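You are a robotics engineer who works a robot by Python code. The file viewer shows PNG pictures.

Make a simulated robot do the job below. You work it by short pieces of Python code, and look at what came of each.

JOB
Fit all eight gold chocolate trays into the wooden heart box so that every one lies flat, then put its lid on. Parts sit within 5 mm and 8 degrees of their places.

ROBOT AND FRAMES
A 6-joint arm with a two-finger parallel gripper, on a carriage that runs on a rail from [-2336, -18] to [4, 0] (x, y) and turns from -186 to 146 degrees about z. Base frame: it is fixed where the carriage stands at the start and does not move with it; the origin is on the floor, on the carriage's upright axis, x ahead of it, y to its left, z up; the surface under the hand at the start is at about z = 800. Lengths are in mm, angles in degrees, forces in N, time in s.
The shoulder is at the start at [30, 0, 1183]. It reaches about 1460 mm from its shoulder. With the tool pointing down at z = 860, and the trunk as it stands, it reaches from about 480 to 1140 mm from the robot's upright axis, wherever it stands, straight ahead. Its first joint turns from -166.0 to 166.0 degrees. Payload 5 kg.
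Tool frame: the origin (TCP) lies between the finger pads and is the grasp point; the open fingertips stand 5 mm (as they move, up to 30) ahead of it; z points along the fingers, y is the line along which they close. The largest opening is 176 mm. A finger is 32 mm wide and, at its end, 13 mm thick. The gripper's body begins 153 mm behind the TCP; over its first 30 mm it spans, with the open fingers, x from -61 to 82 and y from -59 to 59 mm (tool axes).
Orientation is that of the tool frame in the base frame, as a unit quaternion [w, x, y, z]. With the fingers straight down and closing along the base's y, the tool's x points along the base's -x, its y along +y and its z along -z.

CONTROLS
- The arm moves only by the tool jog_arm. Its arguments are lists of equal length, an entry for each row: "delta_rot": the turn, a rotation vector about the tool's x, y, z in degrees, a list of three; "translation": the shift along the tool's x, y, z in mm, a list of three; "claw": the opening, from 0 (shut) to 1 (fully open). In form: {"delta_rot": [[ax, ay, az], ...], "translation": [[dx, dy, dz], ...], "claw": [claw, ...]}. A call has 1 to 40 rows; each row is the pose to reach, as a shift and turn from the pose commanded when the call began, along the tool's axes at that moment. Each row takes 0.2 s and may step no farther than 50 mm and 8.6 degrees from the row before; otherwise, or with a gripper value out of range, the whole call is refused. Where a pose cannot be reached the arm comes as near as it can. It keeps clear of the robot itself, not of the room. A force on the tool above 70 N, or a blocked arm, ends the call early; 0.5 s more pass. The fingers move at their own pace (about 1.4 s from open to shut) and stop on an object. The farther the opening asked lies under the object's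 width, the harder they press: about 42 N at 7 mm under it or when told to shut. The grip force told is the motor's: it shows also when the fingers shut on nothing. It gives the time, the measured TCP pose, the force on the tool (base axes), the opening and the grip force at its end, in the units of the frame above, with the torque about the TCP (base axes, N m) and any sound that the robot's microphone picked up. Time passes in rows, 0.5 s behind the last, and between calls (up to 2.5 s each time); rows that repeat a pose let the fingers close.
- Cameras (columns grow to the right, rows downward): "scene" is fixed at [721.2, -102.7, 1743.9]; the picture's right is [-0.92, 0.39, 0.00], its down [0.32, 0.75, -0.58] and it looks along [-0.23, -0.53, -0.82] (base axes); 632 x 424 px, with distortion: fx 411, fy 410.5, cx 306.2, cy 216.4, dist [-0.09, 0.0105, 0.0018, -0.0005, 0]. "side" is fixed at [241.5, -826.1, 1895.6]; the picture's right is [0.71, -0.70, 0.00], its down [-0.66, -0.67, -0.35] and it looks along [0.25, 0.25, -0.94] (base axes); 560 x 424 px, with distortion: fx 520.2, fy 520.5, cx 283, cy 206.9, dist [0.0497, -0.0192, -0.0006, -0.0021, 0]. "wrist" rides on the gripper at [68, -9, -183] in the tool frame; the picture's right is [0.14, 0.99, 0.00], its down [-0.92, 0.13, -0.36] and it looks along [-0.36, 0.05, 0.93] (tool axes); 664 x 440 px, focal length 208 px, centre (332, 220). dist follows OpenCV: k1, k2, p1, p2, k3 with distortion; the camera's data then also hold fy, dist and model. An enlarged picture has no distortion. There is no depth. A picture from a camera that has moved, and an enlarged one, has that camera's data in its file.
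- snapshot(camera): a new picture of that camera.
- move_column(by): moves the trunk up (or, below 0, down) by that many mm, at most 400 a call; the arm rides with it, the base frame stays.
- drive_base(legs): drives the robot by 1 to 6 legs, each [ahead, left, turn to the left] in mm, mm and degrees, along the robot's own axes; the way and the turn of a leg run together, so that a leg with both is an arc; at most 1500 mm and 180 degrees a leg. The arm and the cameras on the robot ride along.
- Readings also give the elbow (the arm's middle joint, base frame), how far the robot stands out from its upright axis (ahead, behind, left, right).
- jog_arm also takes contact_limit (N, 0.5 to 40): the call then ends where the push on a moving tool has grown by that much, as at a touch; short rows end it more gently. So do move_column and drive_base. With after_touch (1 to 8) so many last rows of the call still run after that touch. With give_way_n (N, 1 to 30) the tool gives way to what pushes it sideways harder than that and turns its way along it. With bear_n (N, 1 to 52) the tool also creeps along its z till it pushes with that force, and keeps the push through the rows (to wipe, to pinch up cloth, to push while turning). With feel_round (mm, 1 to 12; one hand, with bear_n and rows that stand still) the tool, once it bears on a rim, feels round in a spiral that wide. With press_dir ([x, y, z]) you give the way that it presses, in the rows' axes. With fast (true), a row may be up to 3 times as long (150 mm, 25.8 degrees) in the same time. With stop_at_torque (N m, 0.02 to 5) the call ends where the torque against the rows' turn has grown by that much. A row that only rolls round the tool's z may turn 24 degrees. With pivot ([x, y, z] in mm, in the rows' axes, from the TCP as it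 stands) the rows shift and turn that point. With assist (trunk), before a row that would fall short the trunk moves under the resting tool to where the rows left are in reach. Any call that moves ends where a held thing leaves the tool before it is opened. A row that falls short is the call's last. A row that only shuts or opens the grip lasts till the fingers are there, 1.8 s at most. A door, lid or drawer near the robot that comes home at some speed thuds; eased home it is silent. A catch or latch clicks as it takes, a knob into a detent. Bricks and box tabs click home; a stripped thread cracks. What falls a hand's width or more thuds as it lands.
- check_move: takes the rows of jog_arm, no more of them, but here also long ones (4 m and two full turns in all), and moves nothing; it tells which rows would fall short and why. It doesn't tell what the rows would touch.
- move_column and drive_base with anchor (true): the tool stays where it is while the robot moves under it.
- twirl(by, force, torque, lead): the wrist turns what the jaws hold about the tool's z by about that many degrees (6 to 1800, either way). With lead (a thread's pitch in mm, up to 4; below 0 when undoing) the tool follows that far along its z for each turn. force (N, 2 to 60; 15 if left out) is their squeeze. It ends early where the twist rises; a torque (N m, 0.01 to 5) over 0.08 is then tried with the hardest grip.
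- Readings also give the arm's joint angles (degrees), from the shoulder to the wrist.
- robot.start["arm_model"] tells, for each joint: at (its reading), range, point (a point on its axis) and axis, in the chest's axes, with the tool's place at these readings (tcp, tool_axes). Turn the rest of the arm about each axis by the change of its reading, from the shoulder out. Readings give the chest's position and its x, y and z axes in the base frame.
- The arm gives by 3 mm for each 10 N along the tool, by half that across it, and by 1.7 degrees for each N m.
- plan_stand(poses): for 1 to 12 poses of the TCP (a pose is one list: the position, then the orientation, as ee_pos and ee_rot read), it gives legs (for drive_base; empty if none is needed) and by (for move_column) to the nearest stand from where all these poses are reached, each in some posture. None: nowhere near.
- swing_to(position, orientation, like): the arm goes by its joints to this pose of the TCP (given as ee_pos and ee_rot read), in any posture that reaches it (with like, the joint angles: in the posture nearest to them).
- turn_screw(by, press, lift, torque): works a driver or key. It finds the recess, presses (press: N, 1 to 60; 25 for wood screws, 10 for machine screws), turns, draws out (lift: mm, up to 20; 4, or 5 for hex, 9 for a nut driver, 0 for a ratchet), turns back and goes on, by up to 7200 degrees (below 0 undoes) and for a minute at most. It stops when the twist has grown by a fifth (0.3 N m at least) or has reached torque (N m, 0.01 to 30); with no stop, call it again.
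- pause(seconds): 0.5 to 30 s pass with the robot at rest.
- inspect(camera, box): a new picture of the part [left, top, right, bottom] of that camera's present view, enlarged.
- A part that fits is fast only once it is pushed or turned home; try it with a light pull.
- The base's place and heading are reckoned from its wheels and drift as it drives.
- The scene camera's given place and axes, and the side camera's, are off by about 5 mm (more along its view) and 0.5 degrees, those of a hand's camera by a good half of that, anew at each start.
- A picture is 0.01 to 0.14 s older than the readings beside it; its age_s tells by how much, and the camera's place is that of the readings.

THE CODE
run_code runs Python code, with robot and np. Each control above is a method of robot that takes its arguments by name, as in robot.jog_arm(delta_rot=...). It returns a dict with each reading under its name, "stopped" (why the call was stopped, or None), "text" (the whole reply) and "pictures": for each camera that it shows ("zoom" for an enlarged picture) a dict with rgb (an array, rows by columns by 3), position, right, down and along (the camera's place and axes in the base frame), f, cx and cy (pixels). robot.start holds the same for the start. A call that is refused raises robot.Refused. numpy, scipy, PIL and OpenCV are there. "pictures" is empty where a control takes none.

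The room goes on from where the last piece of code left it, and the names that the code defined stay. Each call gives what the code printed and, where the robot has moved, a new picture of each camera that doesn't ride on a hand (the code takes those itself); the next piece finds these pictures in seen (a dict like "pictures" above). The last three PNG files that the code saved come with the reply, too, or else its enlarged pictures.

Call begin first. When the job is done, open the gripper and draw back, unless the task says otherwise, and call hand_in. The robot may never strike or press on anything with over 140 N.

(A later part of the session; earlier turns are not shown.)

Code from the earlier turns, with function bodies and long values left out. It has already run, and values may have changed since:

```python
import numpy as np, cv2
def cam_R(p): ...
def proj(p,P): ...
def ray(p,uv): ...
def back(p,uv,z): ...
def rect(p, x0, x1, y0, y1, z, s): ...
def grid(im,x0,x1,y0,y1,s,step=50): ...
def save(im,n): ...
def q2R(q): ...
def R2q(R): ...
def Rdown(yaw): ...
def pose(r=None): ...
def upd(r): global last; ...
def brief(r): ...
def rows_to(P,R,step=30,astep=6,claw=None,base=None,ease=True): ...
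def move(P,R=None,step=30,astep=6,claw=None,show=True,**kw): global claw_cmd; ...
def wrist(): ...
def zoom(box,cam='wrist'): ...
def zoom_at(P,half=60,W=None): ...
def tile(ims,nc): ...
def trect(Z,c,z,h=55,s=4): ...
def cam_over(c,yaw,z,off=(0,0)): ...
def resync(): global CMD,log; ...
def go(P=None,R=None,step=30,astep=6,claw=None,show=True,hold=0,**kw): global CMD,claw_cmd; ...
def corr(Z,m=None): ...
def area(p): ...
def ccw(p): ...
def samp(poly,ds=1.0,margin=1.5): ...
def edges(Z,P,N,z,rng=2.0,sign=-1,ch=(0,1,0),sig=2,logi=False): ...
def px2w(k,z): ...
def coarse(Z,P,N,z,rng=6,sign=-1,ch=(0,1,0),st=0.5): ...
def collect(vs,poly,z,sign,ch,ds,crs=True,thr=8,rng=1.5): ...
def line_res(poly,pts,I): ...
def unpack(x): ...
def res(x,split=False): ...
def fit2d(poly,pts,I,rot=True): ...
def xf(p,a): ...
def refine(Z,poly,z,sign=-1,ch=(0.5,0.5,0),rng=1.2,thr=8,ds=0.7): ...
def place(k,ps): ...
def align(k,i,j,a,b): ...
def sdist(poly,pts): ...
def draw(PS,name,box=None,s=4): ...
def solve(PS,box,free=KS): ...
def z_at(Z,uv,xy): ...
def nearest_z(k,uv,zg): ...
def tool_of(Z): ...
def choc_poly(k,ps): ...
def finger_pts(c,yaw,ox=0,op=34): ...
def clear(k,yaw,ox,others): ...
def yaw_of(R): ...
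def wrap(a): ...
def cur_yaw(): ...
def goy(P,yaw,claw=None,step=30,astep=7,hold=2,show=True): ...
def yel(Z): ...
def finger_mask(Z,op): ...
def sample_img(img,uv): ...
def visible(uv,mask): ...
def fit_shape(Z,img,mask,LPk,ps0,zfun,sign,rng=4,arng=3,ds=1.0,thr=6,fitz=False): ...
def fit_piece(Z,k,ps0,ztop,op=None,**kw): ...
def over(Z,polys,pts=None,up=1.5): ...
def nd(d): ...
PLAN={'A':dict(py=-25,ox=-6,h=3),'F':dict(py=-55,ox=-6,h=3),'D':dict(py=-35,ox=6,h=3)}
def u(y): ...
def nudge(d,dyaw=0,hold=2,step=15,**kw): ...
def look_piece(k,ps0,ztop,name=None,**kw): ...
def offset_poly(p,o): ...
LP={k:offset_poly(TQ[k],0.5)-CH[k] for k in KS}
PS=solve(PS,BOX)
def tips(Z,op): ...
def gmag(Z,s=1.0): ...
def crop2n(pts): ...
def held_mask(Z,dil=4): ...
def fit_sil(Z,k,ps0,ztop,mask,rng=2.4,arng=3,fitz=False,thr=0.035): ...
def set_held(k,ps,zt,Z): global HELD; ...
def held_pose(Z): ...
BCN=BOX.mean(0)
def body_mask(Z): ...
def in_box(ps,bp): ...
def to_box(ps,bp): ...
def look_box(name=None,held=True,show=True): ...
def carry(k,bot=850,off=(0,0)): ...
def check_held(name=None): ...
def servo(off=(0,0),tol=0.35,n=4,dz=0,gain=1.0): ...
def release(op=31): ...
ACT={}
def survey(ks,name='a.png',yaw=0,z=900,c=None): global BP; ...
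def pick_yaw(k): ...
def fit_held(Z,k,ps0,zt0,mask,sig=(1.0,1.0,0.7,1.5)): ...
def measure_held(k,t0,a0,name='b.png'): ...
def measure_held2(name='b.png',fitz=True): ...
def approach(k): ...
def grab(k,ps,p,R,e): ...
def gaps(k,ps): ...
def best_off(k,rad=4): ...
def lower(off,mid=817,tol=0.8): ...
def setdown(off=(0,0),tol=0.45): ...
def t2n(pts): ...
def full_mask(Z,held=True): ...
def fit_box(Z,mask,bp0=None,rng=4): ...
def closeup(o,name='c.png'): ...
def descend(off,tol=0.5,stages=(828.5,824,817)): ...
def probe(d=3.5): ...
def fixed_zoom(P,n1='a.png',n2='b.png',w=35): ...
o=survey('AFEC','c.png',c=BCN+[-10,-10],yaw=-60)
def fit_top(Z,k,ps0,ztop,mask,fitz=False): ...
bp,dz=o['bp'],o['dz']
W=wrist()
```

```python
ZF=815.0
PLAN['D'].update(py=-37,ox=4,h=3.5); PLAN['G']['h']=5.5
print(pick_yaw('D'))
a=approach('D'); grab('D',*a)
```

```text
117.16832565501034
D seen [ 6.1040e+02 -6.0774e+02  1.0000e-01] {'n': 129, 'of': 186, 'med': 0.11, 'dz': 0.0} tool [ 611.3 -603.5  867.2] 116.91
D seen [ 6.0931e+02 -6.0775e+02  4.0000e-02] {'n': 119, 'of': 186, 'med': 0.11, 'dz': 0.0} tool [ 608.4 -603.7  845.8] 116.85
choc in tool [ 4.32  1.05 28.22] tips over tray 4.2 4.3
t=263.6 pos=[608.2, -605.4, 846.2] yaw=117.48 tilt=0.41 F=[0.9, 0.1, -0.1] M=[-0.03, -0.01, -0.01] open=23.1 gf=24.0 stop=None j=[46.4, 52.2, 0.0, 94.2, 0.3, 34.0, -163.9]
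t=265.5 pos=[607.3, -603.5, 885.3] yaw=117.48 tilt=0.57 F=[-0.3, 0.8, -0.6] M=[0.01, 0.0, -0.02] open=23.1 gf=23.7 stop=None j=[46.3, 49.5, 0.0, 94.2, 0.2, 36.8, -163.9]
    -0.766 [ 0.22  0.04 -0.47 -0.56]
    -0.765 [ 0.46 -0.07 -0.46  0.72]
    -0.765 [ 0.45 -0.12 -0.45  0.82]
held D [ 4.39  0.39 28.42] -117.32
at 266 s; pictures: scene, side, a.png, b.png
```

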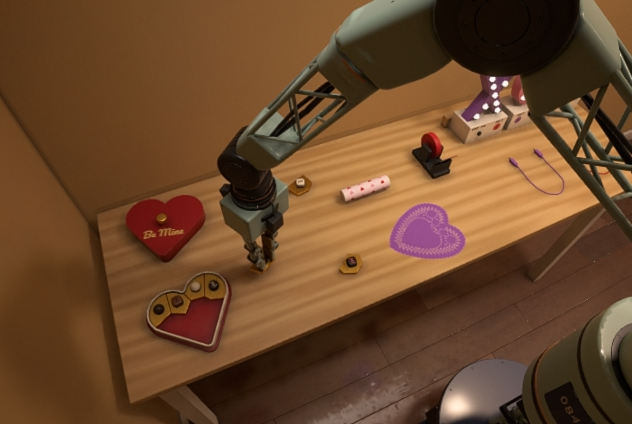

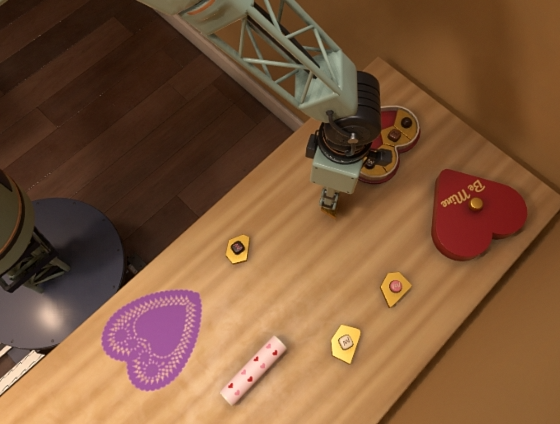

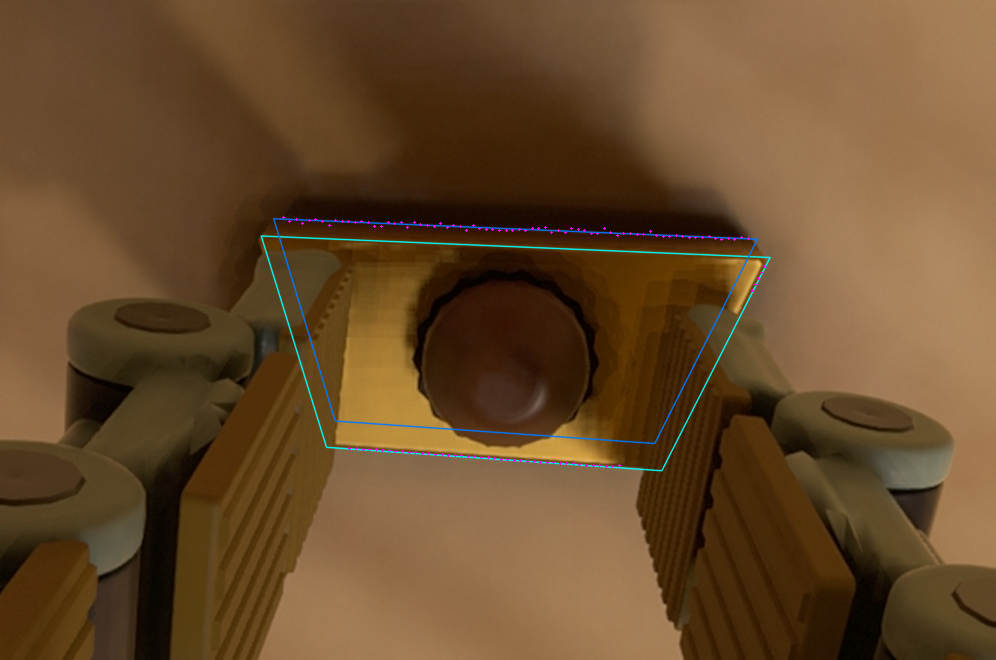

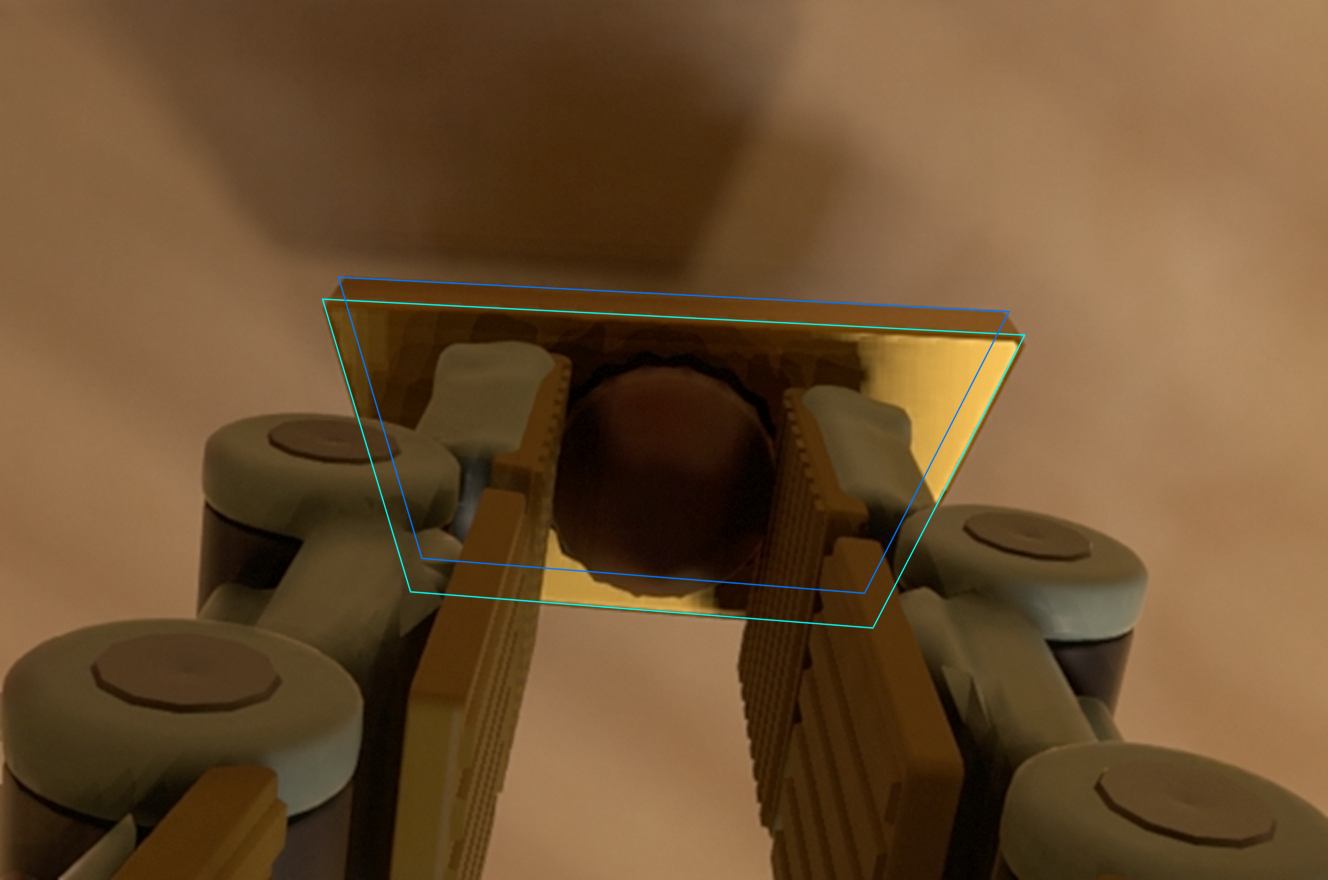

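```python
off=best_off('D',5)
carry('D',848,off)
r=lower(off,mid=818,tol=1.0)
if not r['stopped']:
    o=setdown((-0.3,0.0)); closeup(o)
```

```text
offset [4.5 1.5] {'wall': np.float64(4.1), 'C': np.float64(4.6)} nominal {'wall': np.float64(1.1), 'C': np.float64(1.9)}
t=273.0 pos=[769.3, -541.3, 887.3] yaw=-37.09 tilt=0.26 F=[-0.2, 0.5, -1.0] M=[-0.05, -0.01, -0.01] open=23.1 gf=23.8 stop=None j=[36.3, 54.5, 0.0, 80.8, 0.4, 44.7, 0.5]
box [ 0.41 -0.16  0.15] dz -0.8 {'n': 369, 'med': 0.1} | to go [-5.49 -2.09  0.41] bottom z 847.0
box [ 0.99 -0.81  0.19] dz -1.1 {'n': 365, 'med': 0.1} | to go [-4.19 -1.59 -0.1 ] bottom z 835.2
t=276.0 pos=[770.2, -542.2, 856.9] yaw=-36.62 tilt=0.23 F=[-0.6, 0.5, -0.3] M=[0.0, -0.04, -0.04] open=23.1 gf=23.6 stop=None j=[36.2, 56.3, 0.0, 81.0, -0.3, 42.7, 0.6]
box [ 1.52 -0.76  0.25] dz -0.2 {'n': 368, 'med': 0.1} | to go [-4.23 -1.15 -0.07] bottom z 817.1
   F [0.4, 1.0, -0.6]
box [ 1.05 -0.15  0.24] dz -0.4 {'n': 317, 'med': 0.11} | to go [-0.   -0.2  -0.08] bottom z 817.2
t=278.9 pos=[765.9, -543.4, 854.3] yaw=-36.62 tilt=0.23 F=[-0.4, -0.6, 0.7] M=[0.0, 0.02, -0.01] open=23.1 gf=23.8 stop=stopped in row 5: the force on the tool changed by as much as was asked; the commanded pose now lies on the row's line, as far along as the tool got j=[36.4, 56.3, 0.0, 81.6, -0.3, 42.1, 0.4]
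box [ 2.21 -0.63  0.21] dz 0.0 {'n': 320, 'med': 0.1} | to go [ 0.31 -0.36 -0.07] bottom z 814.1
in-hand change [ 0.62  0.25 -0.24] {'n': 72, 'of': 269, 'med': 0.06, 'dz': 0.0}
t=279.5 pos=[765.9, -543.4, 854.3] yaw=-36.62 tilt=0.23 F=[0.2, 0.5, 0.0] M=[0.02, 0.0, 0.0] open=23.1 gf=24.0 stop=None j=[36.4, 56.3, 0.0, 81.6, -0.3, 42.1, 0.4]
at 279 s; pictures: scene, side, a.png, b.png, c.png
```

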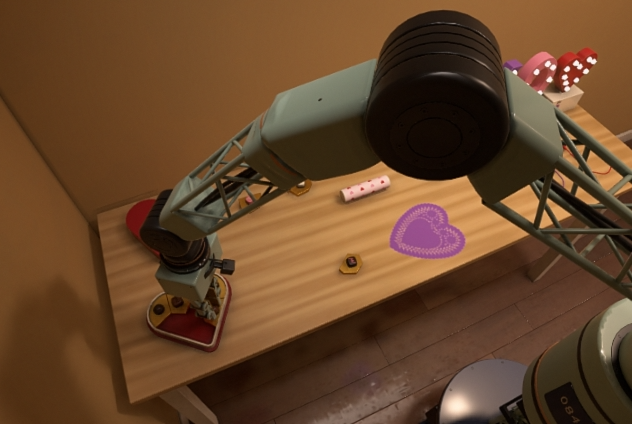

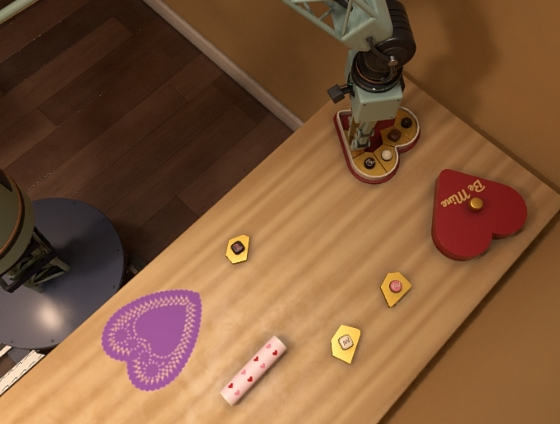

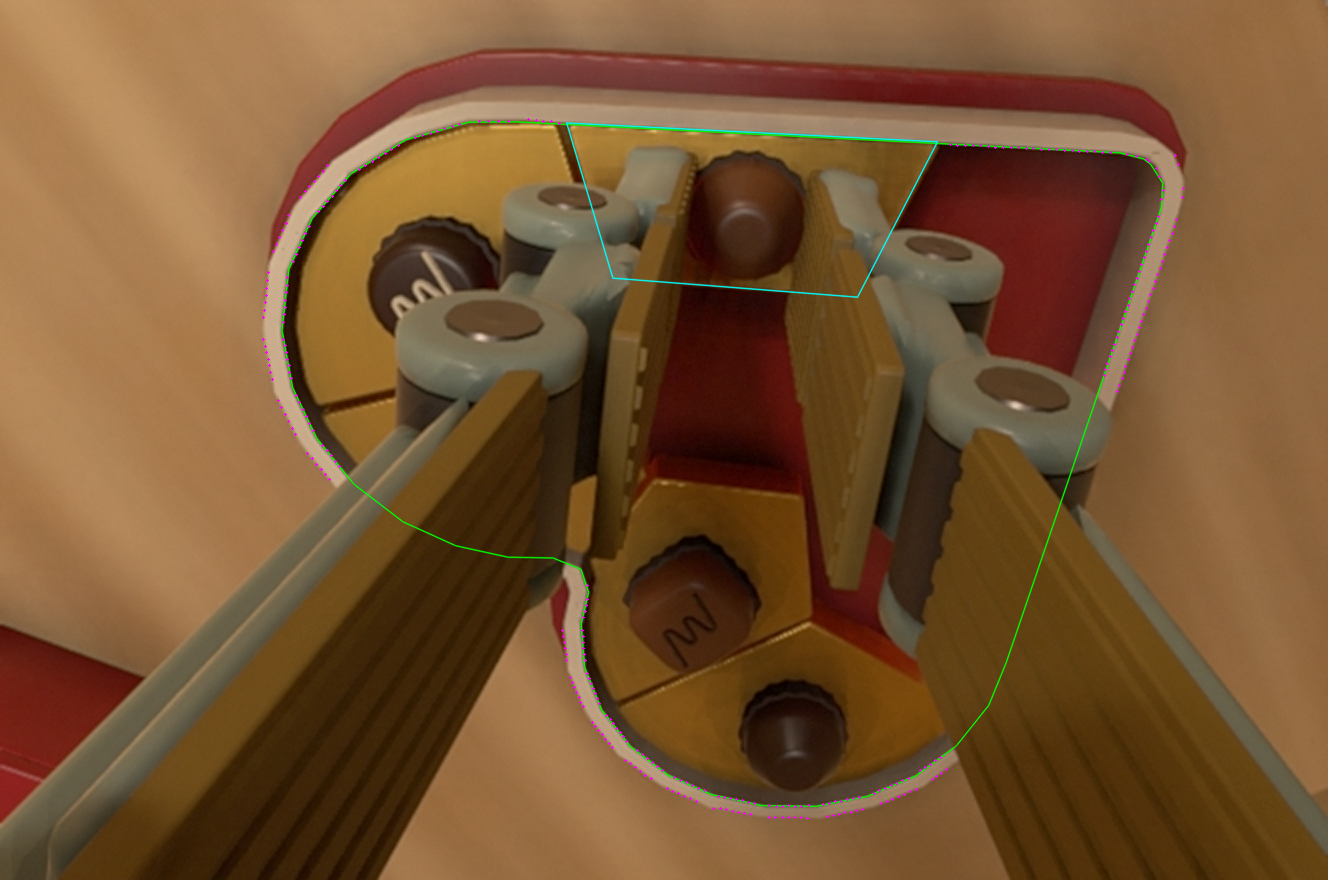

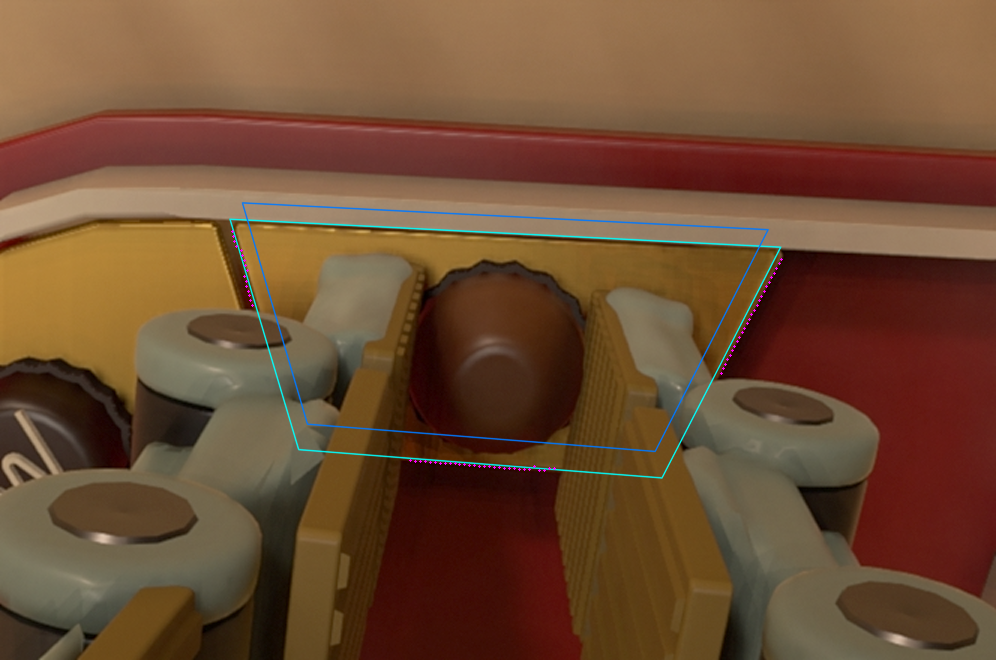

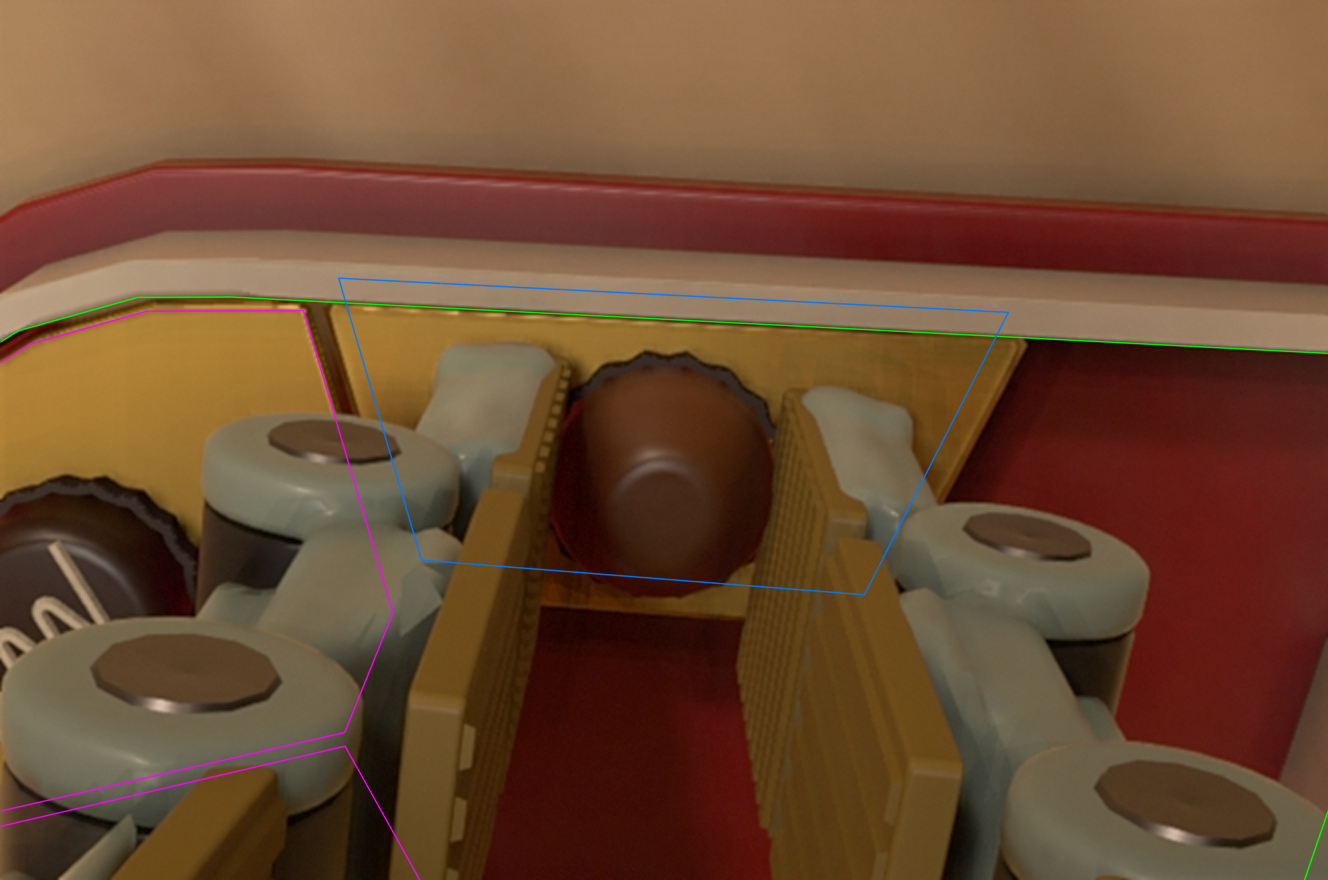

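```python
release()
o=survey('AFECD','c.png',c=BCN+[-10,5],yaw=-40)
PLAN['G']['py']=100
print(pick_yaw('G'))
a=approach('G'); grab('G',*a)
```

```text
t=280.6 pos=[765.9, -543.4, 854.3] yaw=-36.62 tilt=0.23 F=[-0.4, 0.8, 0.3] M=[-0.02, 0.0, 0.02] open=30.9 gf=0.1 stop=None j=[36.4, 56.3, 0.0, 81.6, -0.3, 42.1, 0.4]
box [ 1.1  -0.17  0.19] dz 0.4 {'n': 580, 'med': 0.2}
A off [-0.14 -0.57  0.12] {'n': 125, 'of': 177, 'med': 0.02, 'dz': 0.0} wall gap 0.5
F off [ 0.74 -0.33  0.13] {'n': 165, 'of': 165, 'med': 0.1, 'dz': 0.0} wall gap 0.22
E off [0.5  0.24 0.23] {'n': 166, 'of': 170, 'med': 0.1, 'dz': 0.0} wall gap 0.85
C off [ 0.91 -0.22 -0.29] {'n': 182, 'of': 182, 'med': 0.02, 'dz': 0.0} wall gap 0.99
D off [ 0.61 -0.15 -0.16] {'n': 183, 'of': 183, 'med': 0.1, 'dz': 0.0} wall gap 1.58
-17.999999999999986
G seen [ 4.1726e+02 -8.3054e+02 -4.0000e-02] {'n': 134, 'of': 198, 'med': 0.17, 'dz': 0.0} tool [ 415.1 -831.2  867.4] -17.85
G seen [ 4.1769e+02 -8.2819e+02 -4.5000e-01] {'n': 121, 'of': 198, 'med': 0.21, 'dz': 0.0} tool [ 417.8 -827.8  847. ] -17.78
choc in tool [-0.16 -0.56 29.47] tips over tray 5.5 5.3
t=296.4 pos=[418.1, -831.6, 847.6] yaw=-17.72 tilt=0.36 F=[-0.2, -0.2, 1.0] M=[0.0, 0.01, -0.02] open=23.4 gf=23.8 stop=None j=[65.0, 57.1, 0.0, 80.6, 0.0, 42.8, -47.1]
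t=298.5 pos=[417.3, -830.6, 888.0] yaw=-17.72 tilt=0.36 F=[-0.4, 0.6, -0.2] M=[-0.01, 0.0, 0.01] open=23.4 gf=24.2 stop=None j=[65.0, 54.6, 0.0, 80.5, 0.0, 45.3, -47.1]
    -0.747 [-1.26  0.61  0.03 -0.32]
    -0.747 [-1.26  0.61  0.03 -0.33]
    -0.747 [-1.26  0.61  0.03 -0.33]
held G [ 1.22  0.79 29.82] 17.82
at 298 s; pictures: scene, side, c.png, a.png, b.png
```

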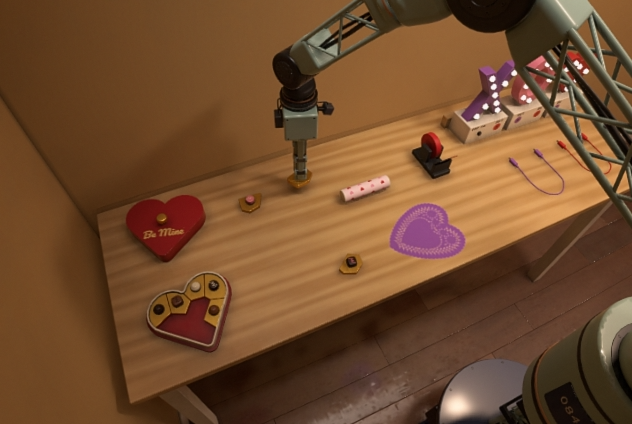

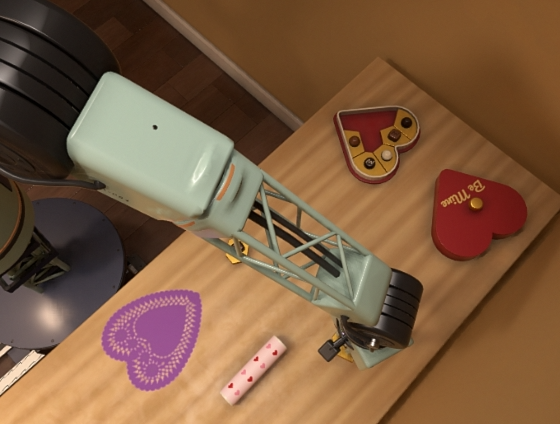

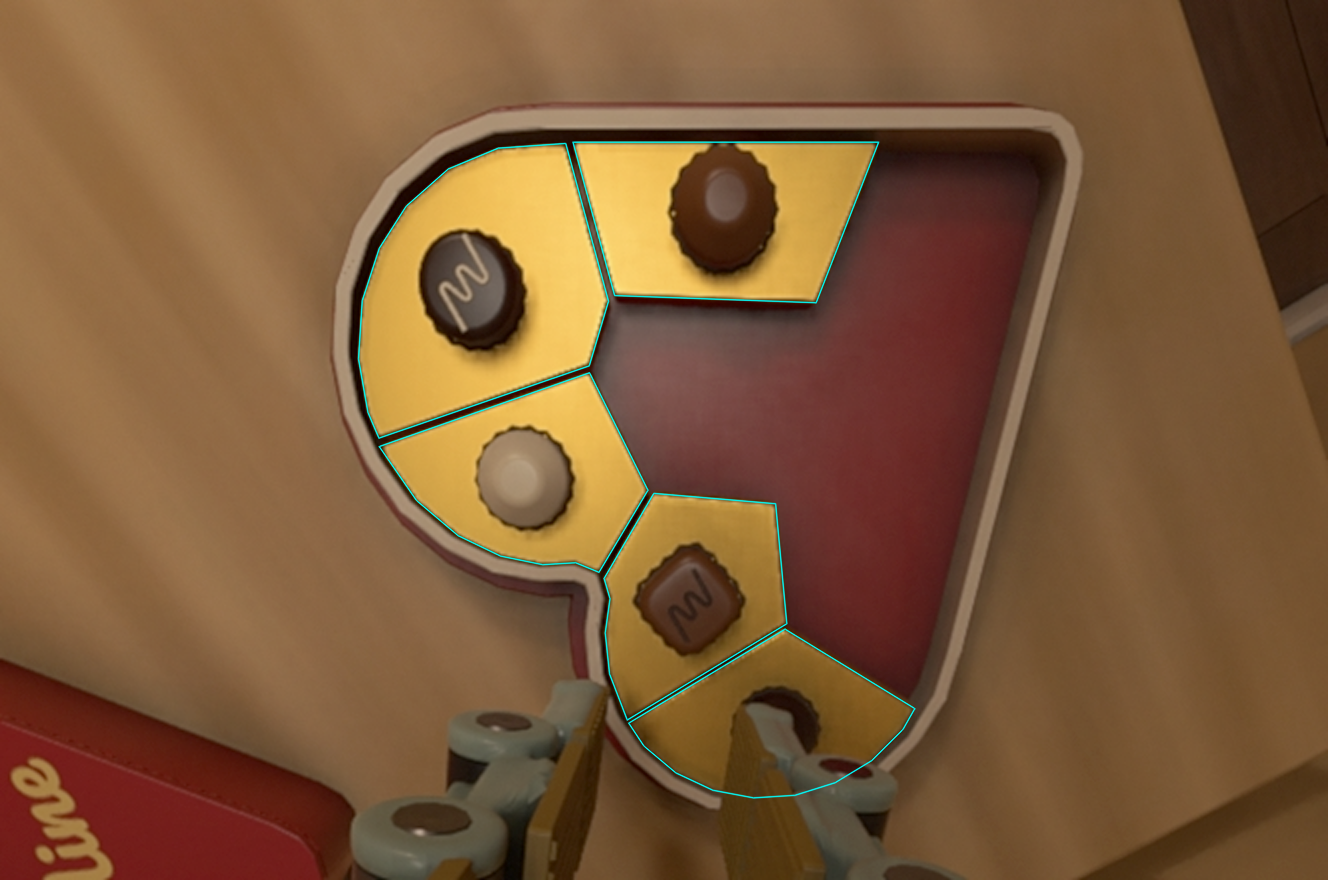

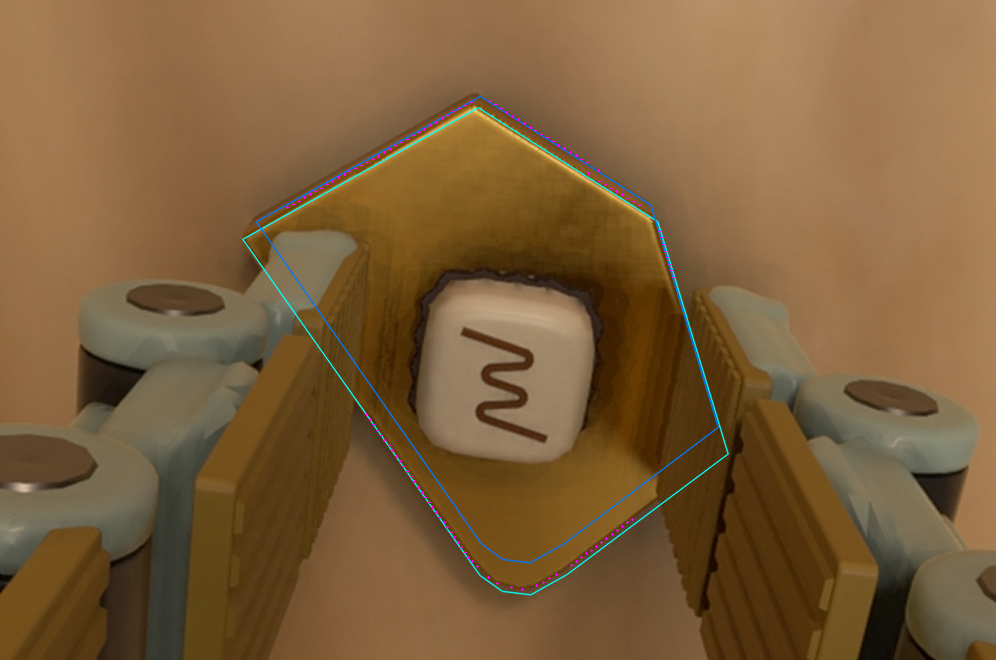

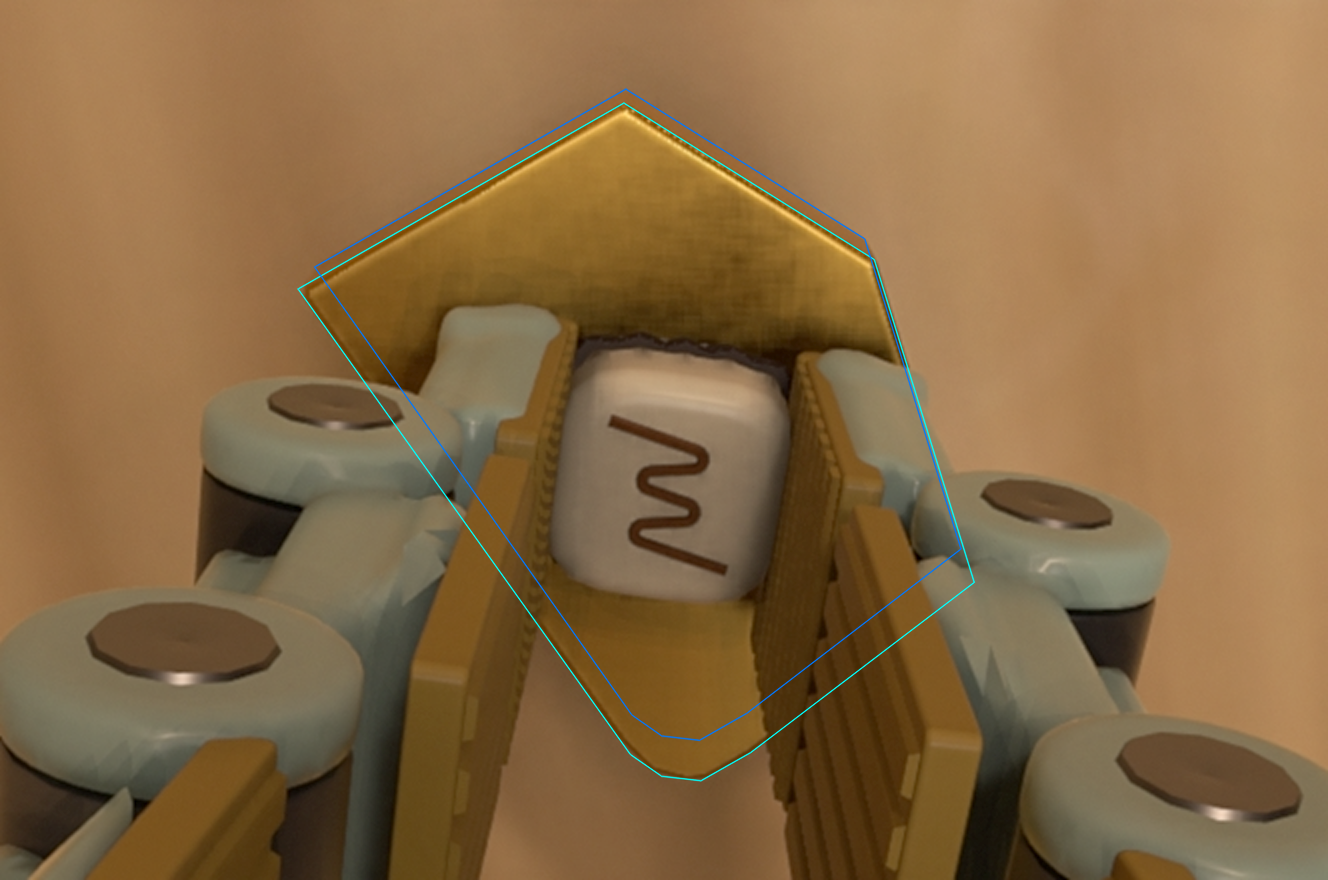

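```python
off=best_off('G',5)
carry('G',848,off)
r=lower(off,mid=818,tol=0.7)
if not r['stopped']:
    o=setdown((0.1,0.0)); closeup(o)
```

```text
offset [ 3.  -3.5] {'wall': np.float64(1.9), 'D': np.float64(1.7)} nominal {'wall': np.float64(0.7), 'D': np.float64(1.4)}
t=303.8 pos=[808.3, -503.4, 891.0] yaw=100.30 tilt=0.57 F=[-1.0, -0.1, 0.2] M=[0.0, -0.03, -0.01] open=23.4 gf=23.5 stop=None j=[33.2, 55.0, 0.0, 79.1, 0.8, 46.0, -134.1]
box [ 0.77 -1.42  0.12] dz 0.7 {'n': 498, 'med': 0.2} | to go [-2.34  2.82 -0.12] bottom z 848.9
box [ 1.78 -0.53  0.22] dz -0.4 {'n': 501, 'med': 0.1} | to go [-2.47  3.56 -0.07] bottom z 833.5
t=306.8 pos=[808.4, -505.4, 861.5] yaw=100.30 tilt=0.16 F=[-0.1, 0.5, -0.5] M=[0.02, 0.01, -0.01] open=23.4 gf=23.7 stop=None j=[33.0, 56.9, 0.0, 79.0, 0.1, 44.2, -133.4]
box [ 1.2  -0.14  0.17] dz -0.1 {'n': 520, 'med': 0.19} | to go [-2.95  3.71 -0.05] bottom z 818.7
   F [0.1, -0.9, -0.5]
box [ 2.04 -0.34  0.16] dz 0.5 {'n': 510, 'med': 0.11} | to go [ 0.3   0.79 -0.08] bottom z 819.7
   F [-0.9, -0.9, -0.4]
box [ 1.59 -0.88  0.17] dz 1.0 {'n': 510, 'med': 0.1} | to go [-0.12 -0.27  0.01] bottom z 819.3
t=310.7 pos=[805.6, -500.1, 857.3] yaw=100.30 tilt=0.11 F=[-0.6, -0.7, 0.4] M=[-0.04, 0.02, -0.02] open=23.4 gf=23.8 stop=stopped in row 6: the force on the tool changed by as much as was asked; the commanded pose now lies on the row's line, as far along as the tool got j=[32.8, 56.9, 0.0, 79.7, 0.0, 43.6, -133.1]
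box [1.96 0.42 0.01] dz 0.8 {'n': 521, 'med': 0.11} | to go [-0.32  0.02 -0.13] bottom z 815.0
in-hand change [ 0.22 -0.05  0.26] {'n': 158, 'of': 290, 'med': 0.1, 'dz': 0.0}
t=311.3 pos=[805.6, -500.1, 857.4] yaw=100.30 tilt=0.11 F=[-1.0, -0.8, -0.1] M=[-0.01, 0.04, -0.02] open=23.4 gf=24.2 stop=None j=[32.8, 56.8, 0.0, 79.7, 0.0, 43.6, -133.1]
at 311 s; pictures: scene, side, a.png, b.png, c.png
```

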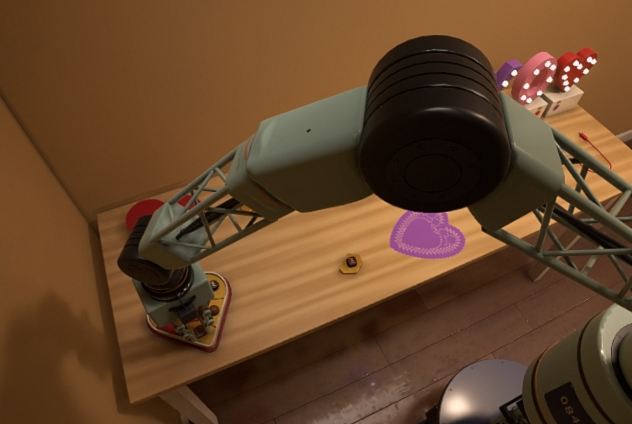

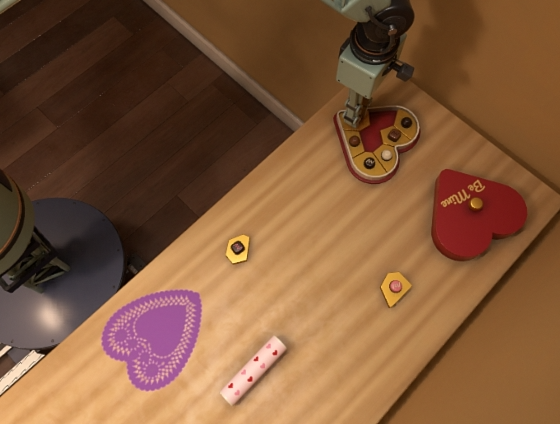

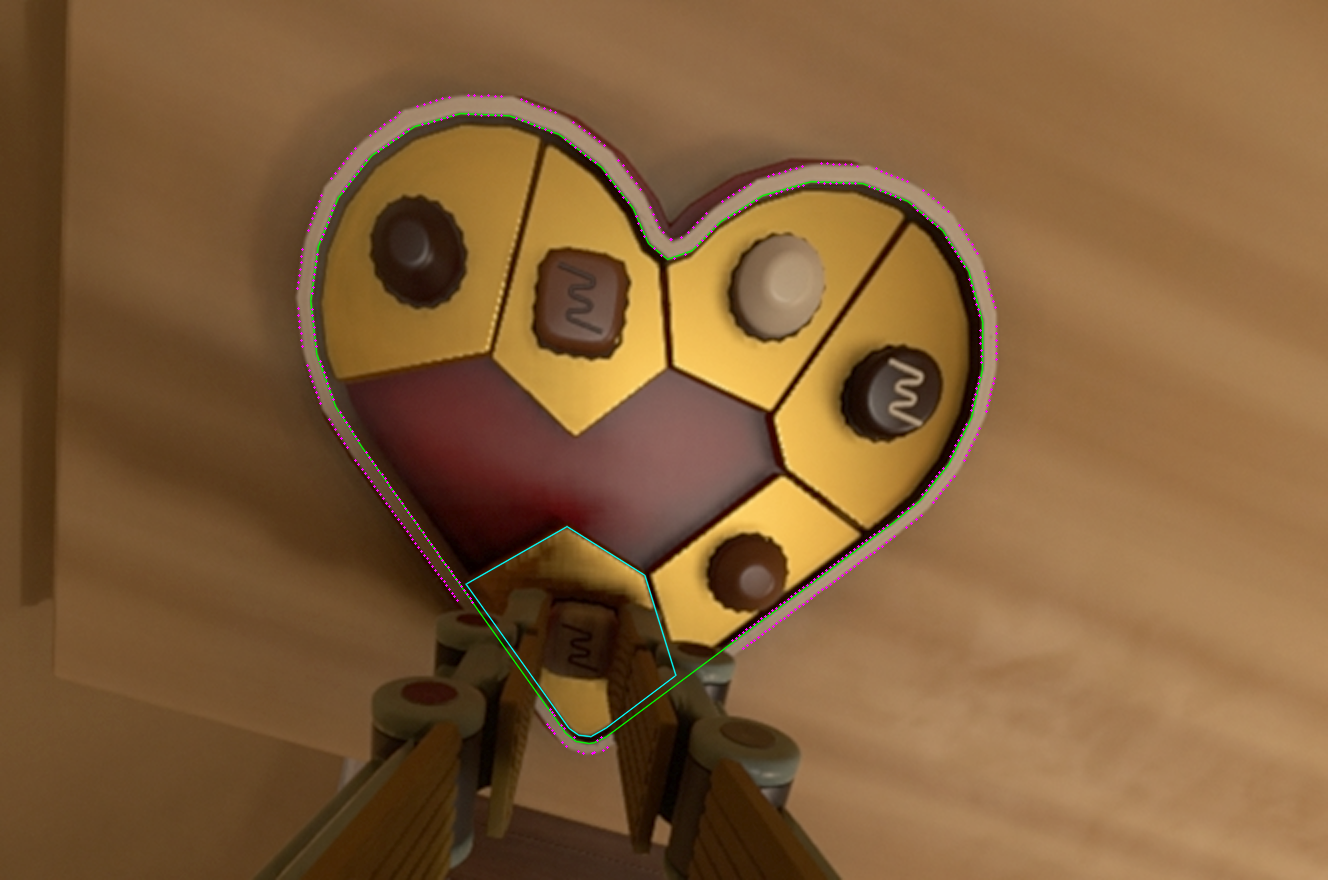

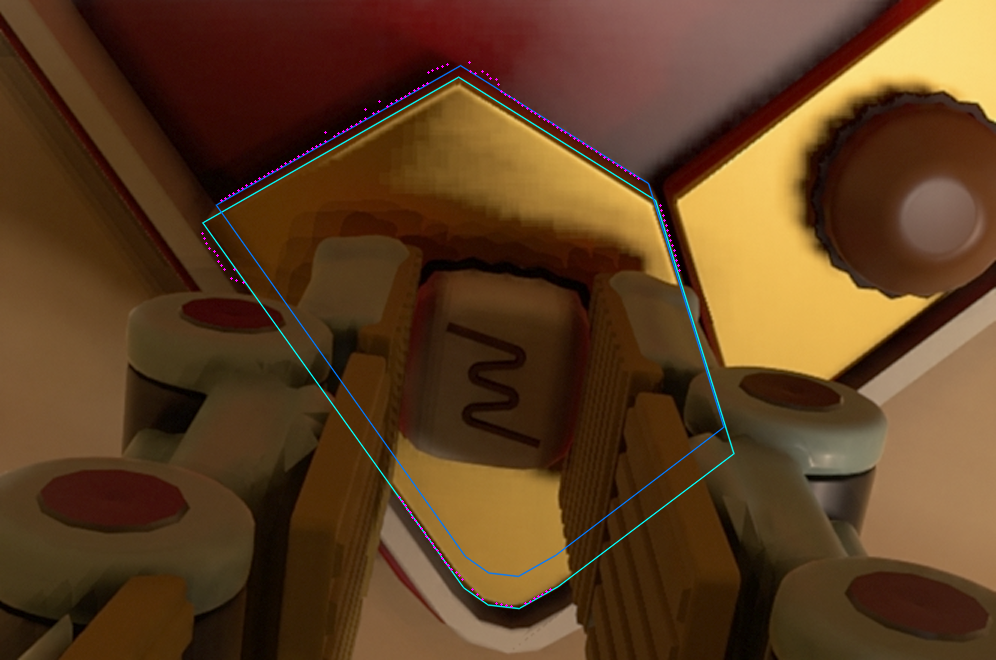

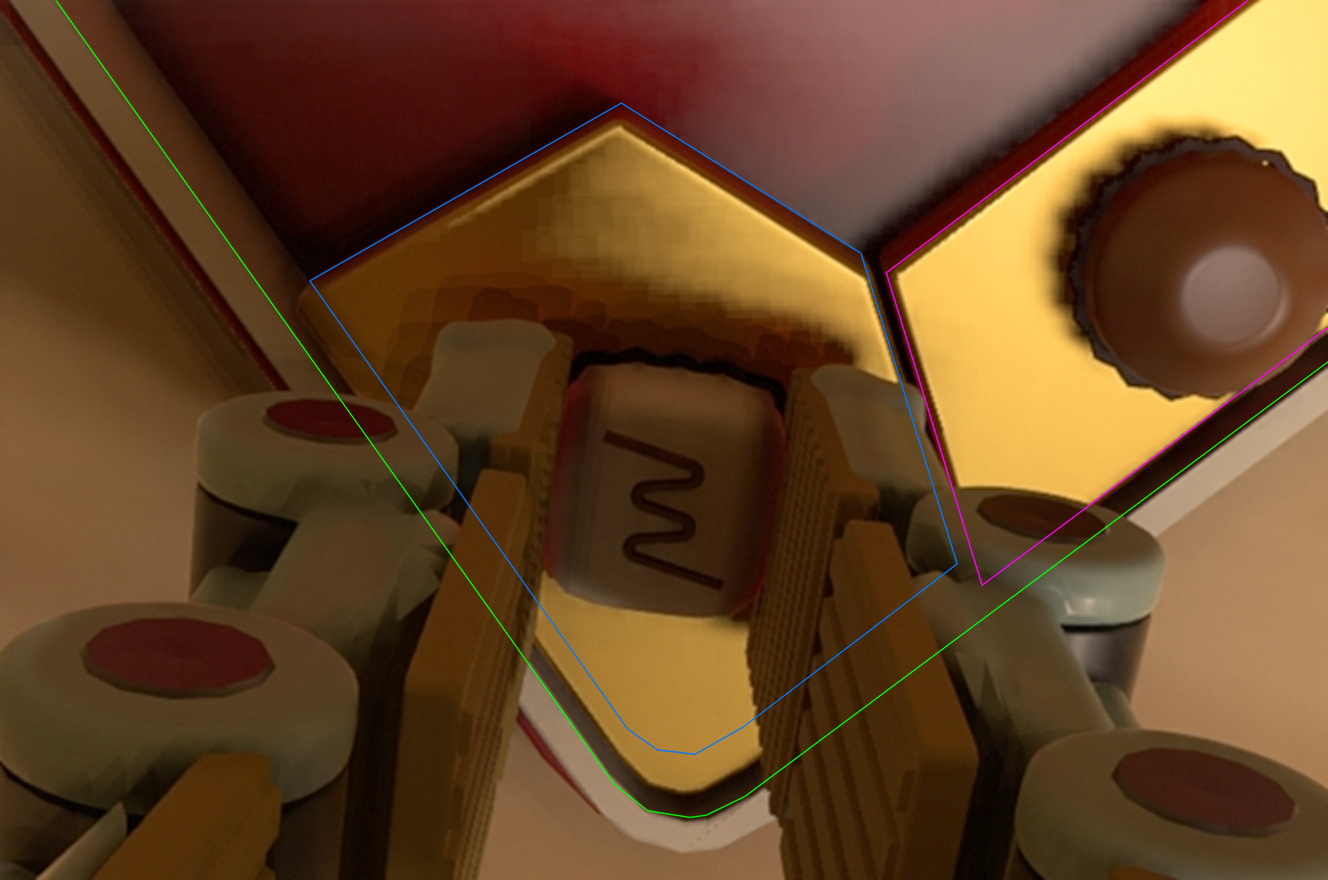

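```python
release()
o=survey('AFECDG','c.png',c=BCN+[0,5],yaw=100)
print(pick_yaw('H')); best_off('H',2); best_off('B',2)
a=approach('H'); grab('H',*a)
```

```text
t=312.4 pos=[805.6, -500.1, 857.5] yaw=100.30 tilt=0.32 F=[-0.6, -0.4, 0.5] M=[-0.05, -0.03, 0.0] open=31.3 gf=0.0 stop=None j=[32.9, 56.9, 0.0, 79.7, 0.3, 43.7, -133.4]
box [ 2.69  0.12 -0.05] dz -0.4 {'n': 457, 'med': 0.11}
A off [-0.49 -0.29  0.14] {'n': 177, 'of': 177, 'med': 0.1, 'dz': 0.0} wall gap 0.79
F off [ 0.37 -0.32  0.31] {'n': 165, 'of': 165, 'med': 0.09, 'dz': 0.0} wall gap 0.08
E off [0.04 0.42 0.37] {'n': 170, 'of': 170, 'med': 0.1, 'dz': 0.0} wall gap 1.09
C off [ 0.55 -0.36  0.08] {'n': 182, 'of': 182, 'med': 0.01, 'dz': 0.0} wall gap 0.88
D off [ 0.08 -0.29  0.05] {'n': 142, 'of': 183, 'med': 0.0, 'dz': 0.0} wall gap 1.32
G off [ 0.08 -0.25  0.65] {'n': 124, 'of': 197, 'med': 0.11, 'dz': 0.0} wall gap 0.85
-96.93202562791237
offset [-0.5  0. ] {'wall': np.float64(1.1), 'A': np.float64(1.9), 'E': np.float64(1.1), 'G': np.float64(1.0)} nominal {'wall': np.float64(0.7), 'A': np.float64(1.7), 'E': np.float64(1.3), 'G': np.float64(1.3)}
offset [0. 0.] {'F': np.float64(1.9), 'E': np.float64(1.2), 'C': np.float64(1.5), 'D': np.float64(1.4), 'G': np.float64(1.3)} nominal {'F': np.float64(1.9), 'E': np.float64(1.2), 'C': np.float64(1.5), 'D': np.float64(1.4), 'G': np.float64(1.3)}
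H seen [ 5.7328e+02 -8.2824e+02  2.1000e-01] {'n': 110, 'of': 198, 'med': 0.19, 'dz': 0.0} tool [ 573.3 -826.8  866.3] -96.91
H seen [ 5.7386e+02 -8.2751e+02  1.6000e-01] {'n': 100, 'of': 198, 'med': 0.11, 'dz': 0.0} tool [ 574.4 -827.6  846. ] -97.03
choc in tool [-0.04 -0.55 28.51] tips over tray 4.5 3.8
t=330.9 pos=[573.7, -829.1, 845.0] yaw=-97.06 tilt=0.23 F=[0.1, 1.0, 0.8] M=[0.01, 0.0, 0.0] open=23.8 gf=24.2 stop=None j=[56.8, 62.7, 0.0, 66.5, 0.1, 50.8, 40.1]
t=332.8 pos=[572.7, -828.1, 884.6] yaw=-97.06 tilt=0.23 F=[0.1, -1.2, -0.8] M=[0.01, 0.03, -0.02] open=23.8 gf=23.9 stop=None j=[56.8, 60.4, 0.0, 66.5, 0.1, 53.1, 40.1]
    -0.789 [0.68 1.13 0.04 1.24]
    -0.789 [0.68 1.12 0.04 1.21]
    -0.778 [0.41 1.07 0.36 0.93]
held H [ 1.16  1.14 27.52] 97.07
at 333 s; pictures: scene, side, c.png, a.png, b.png
```

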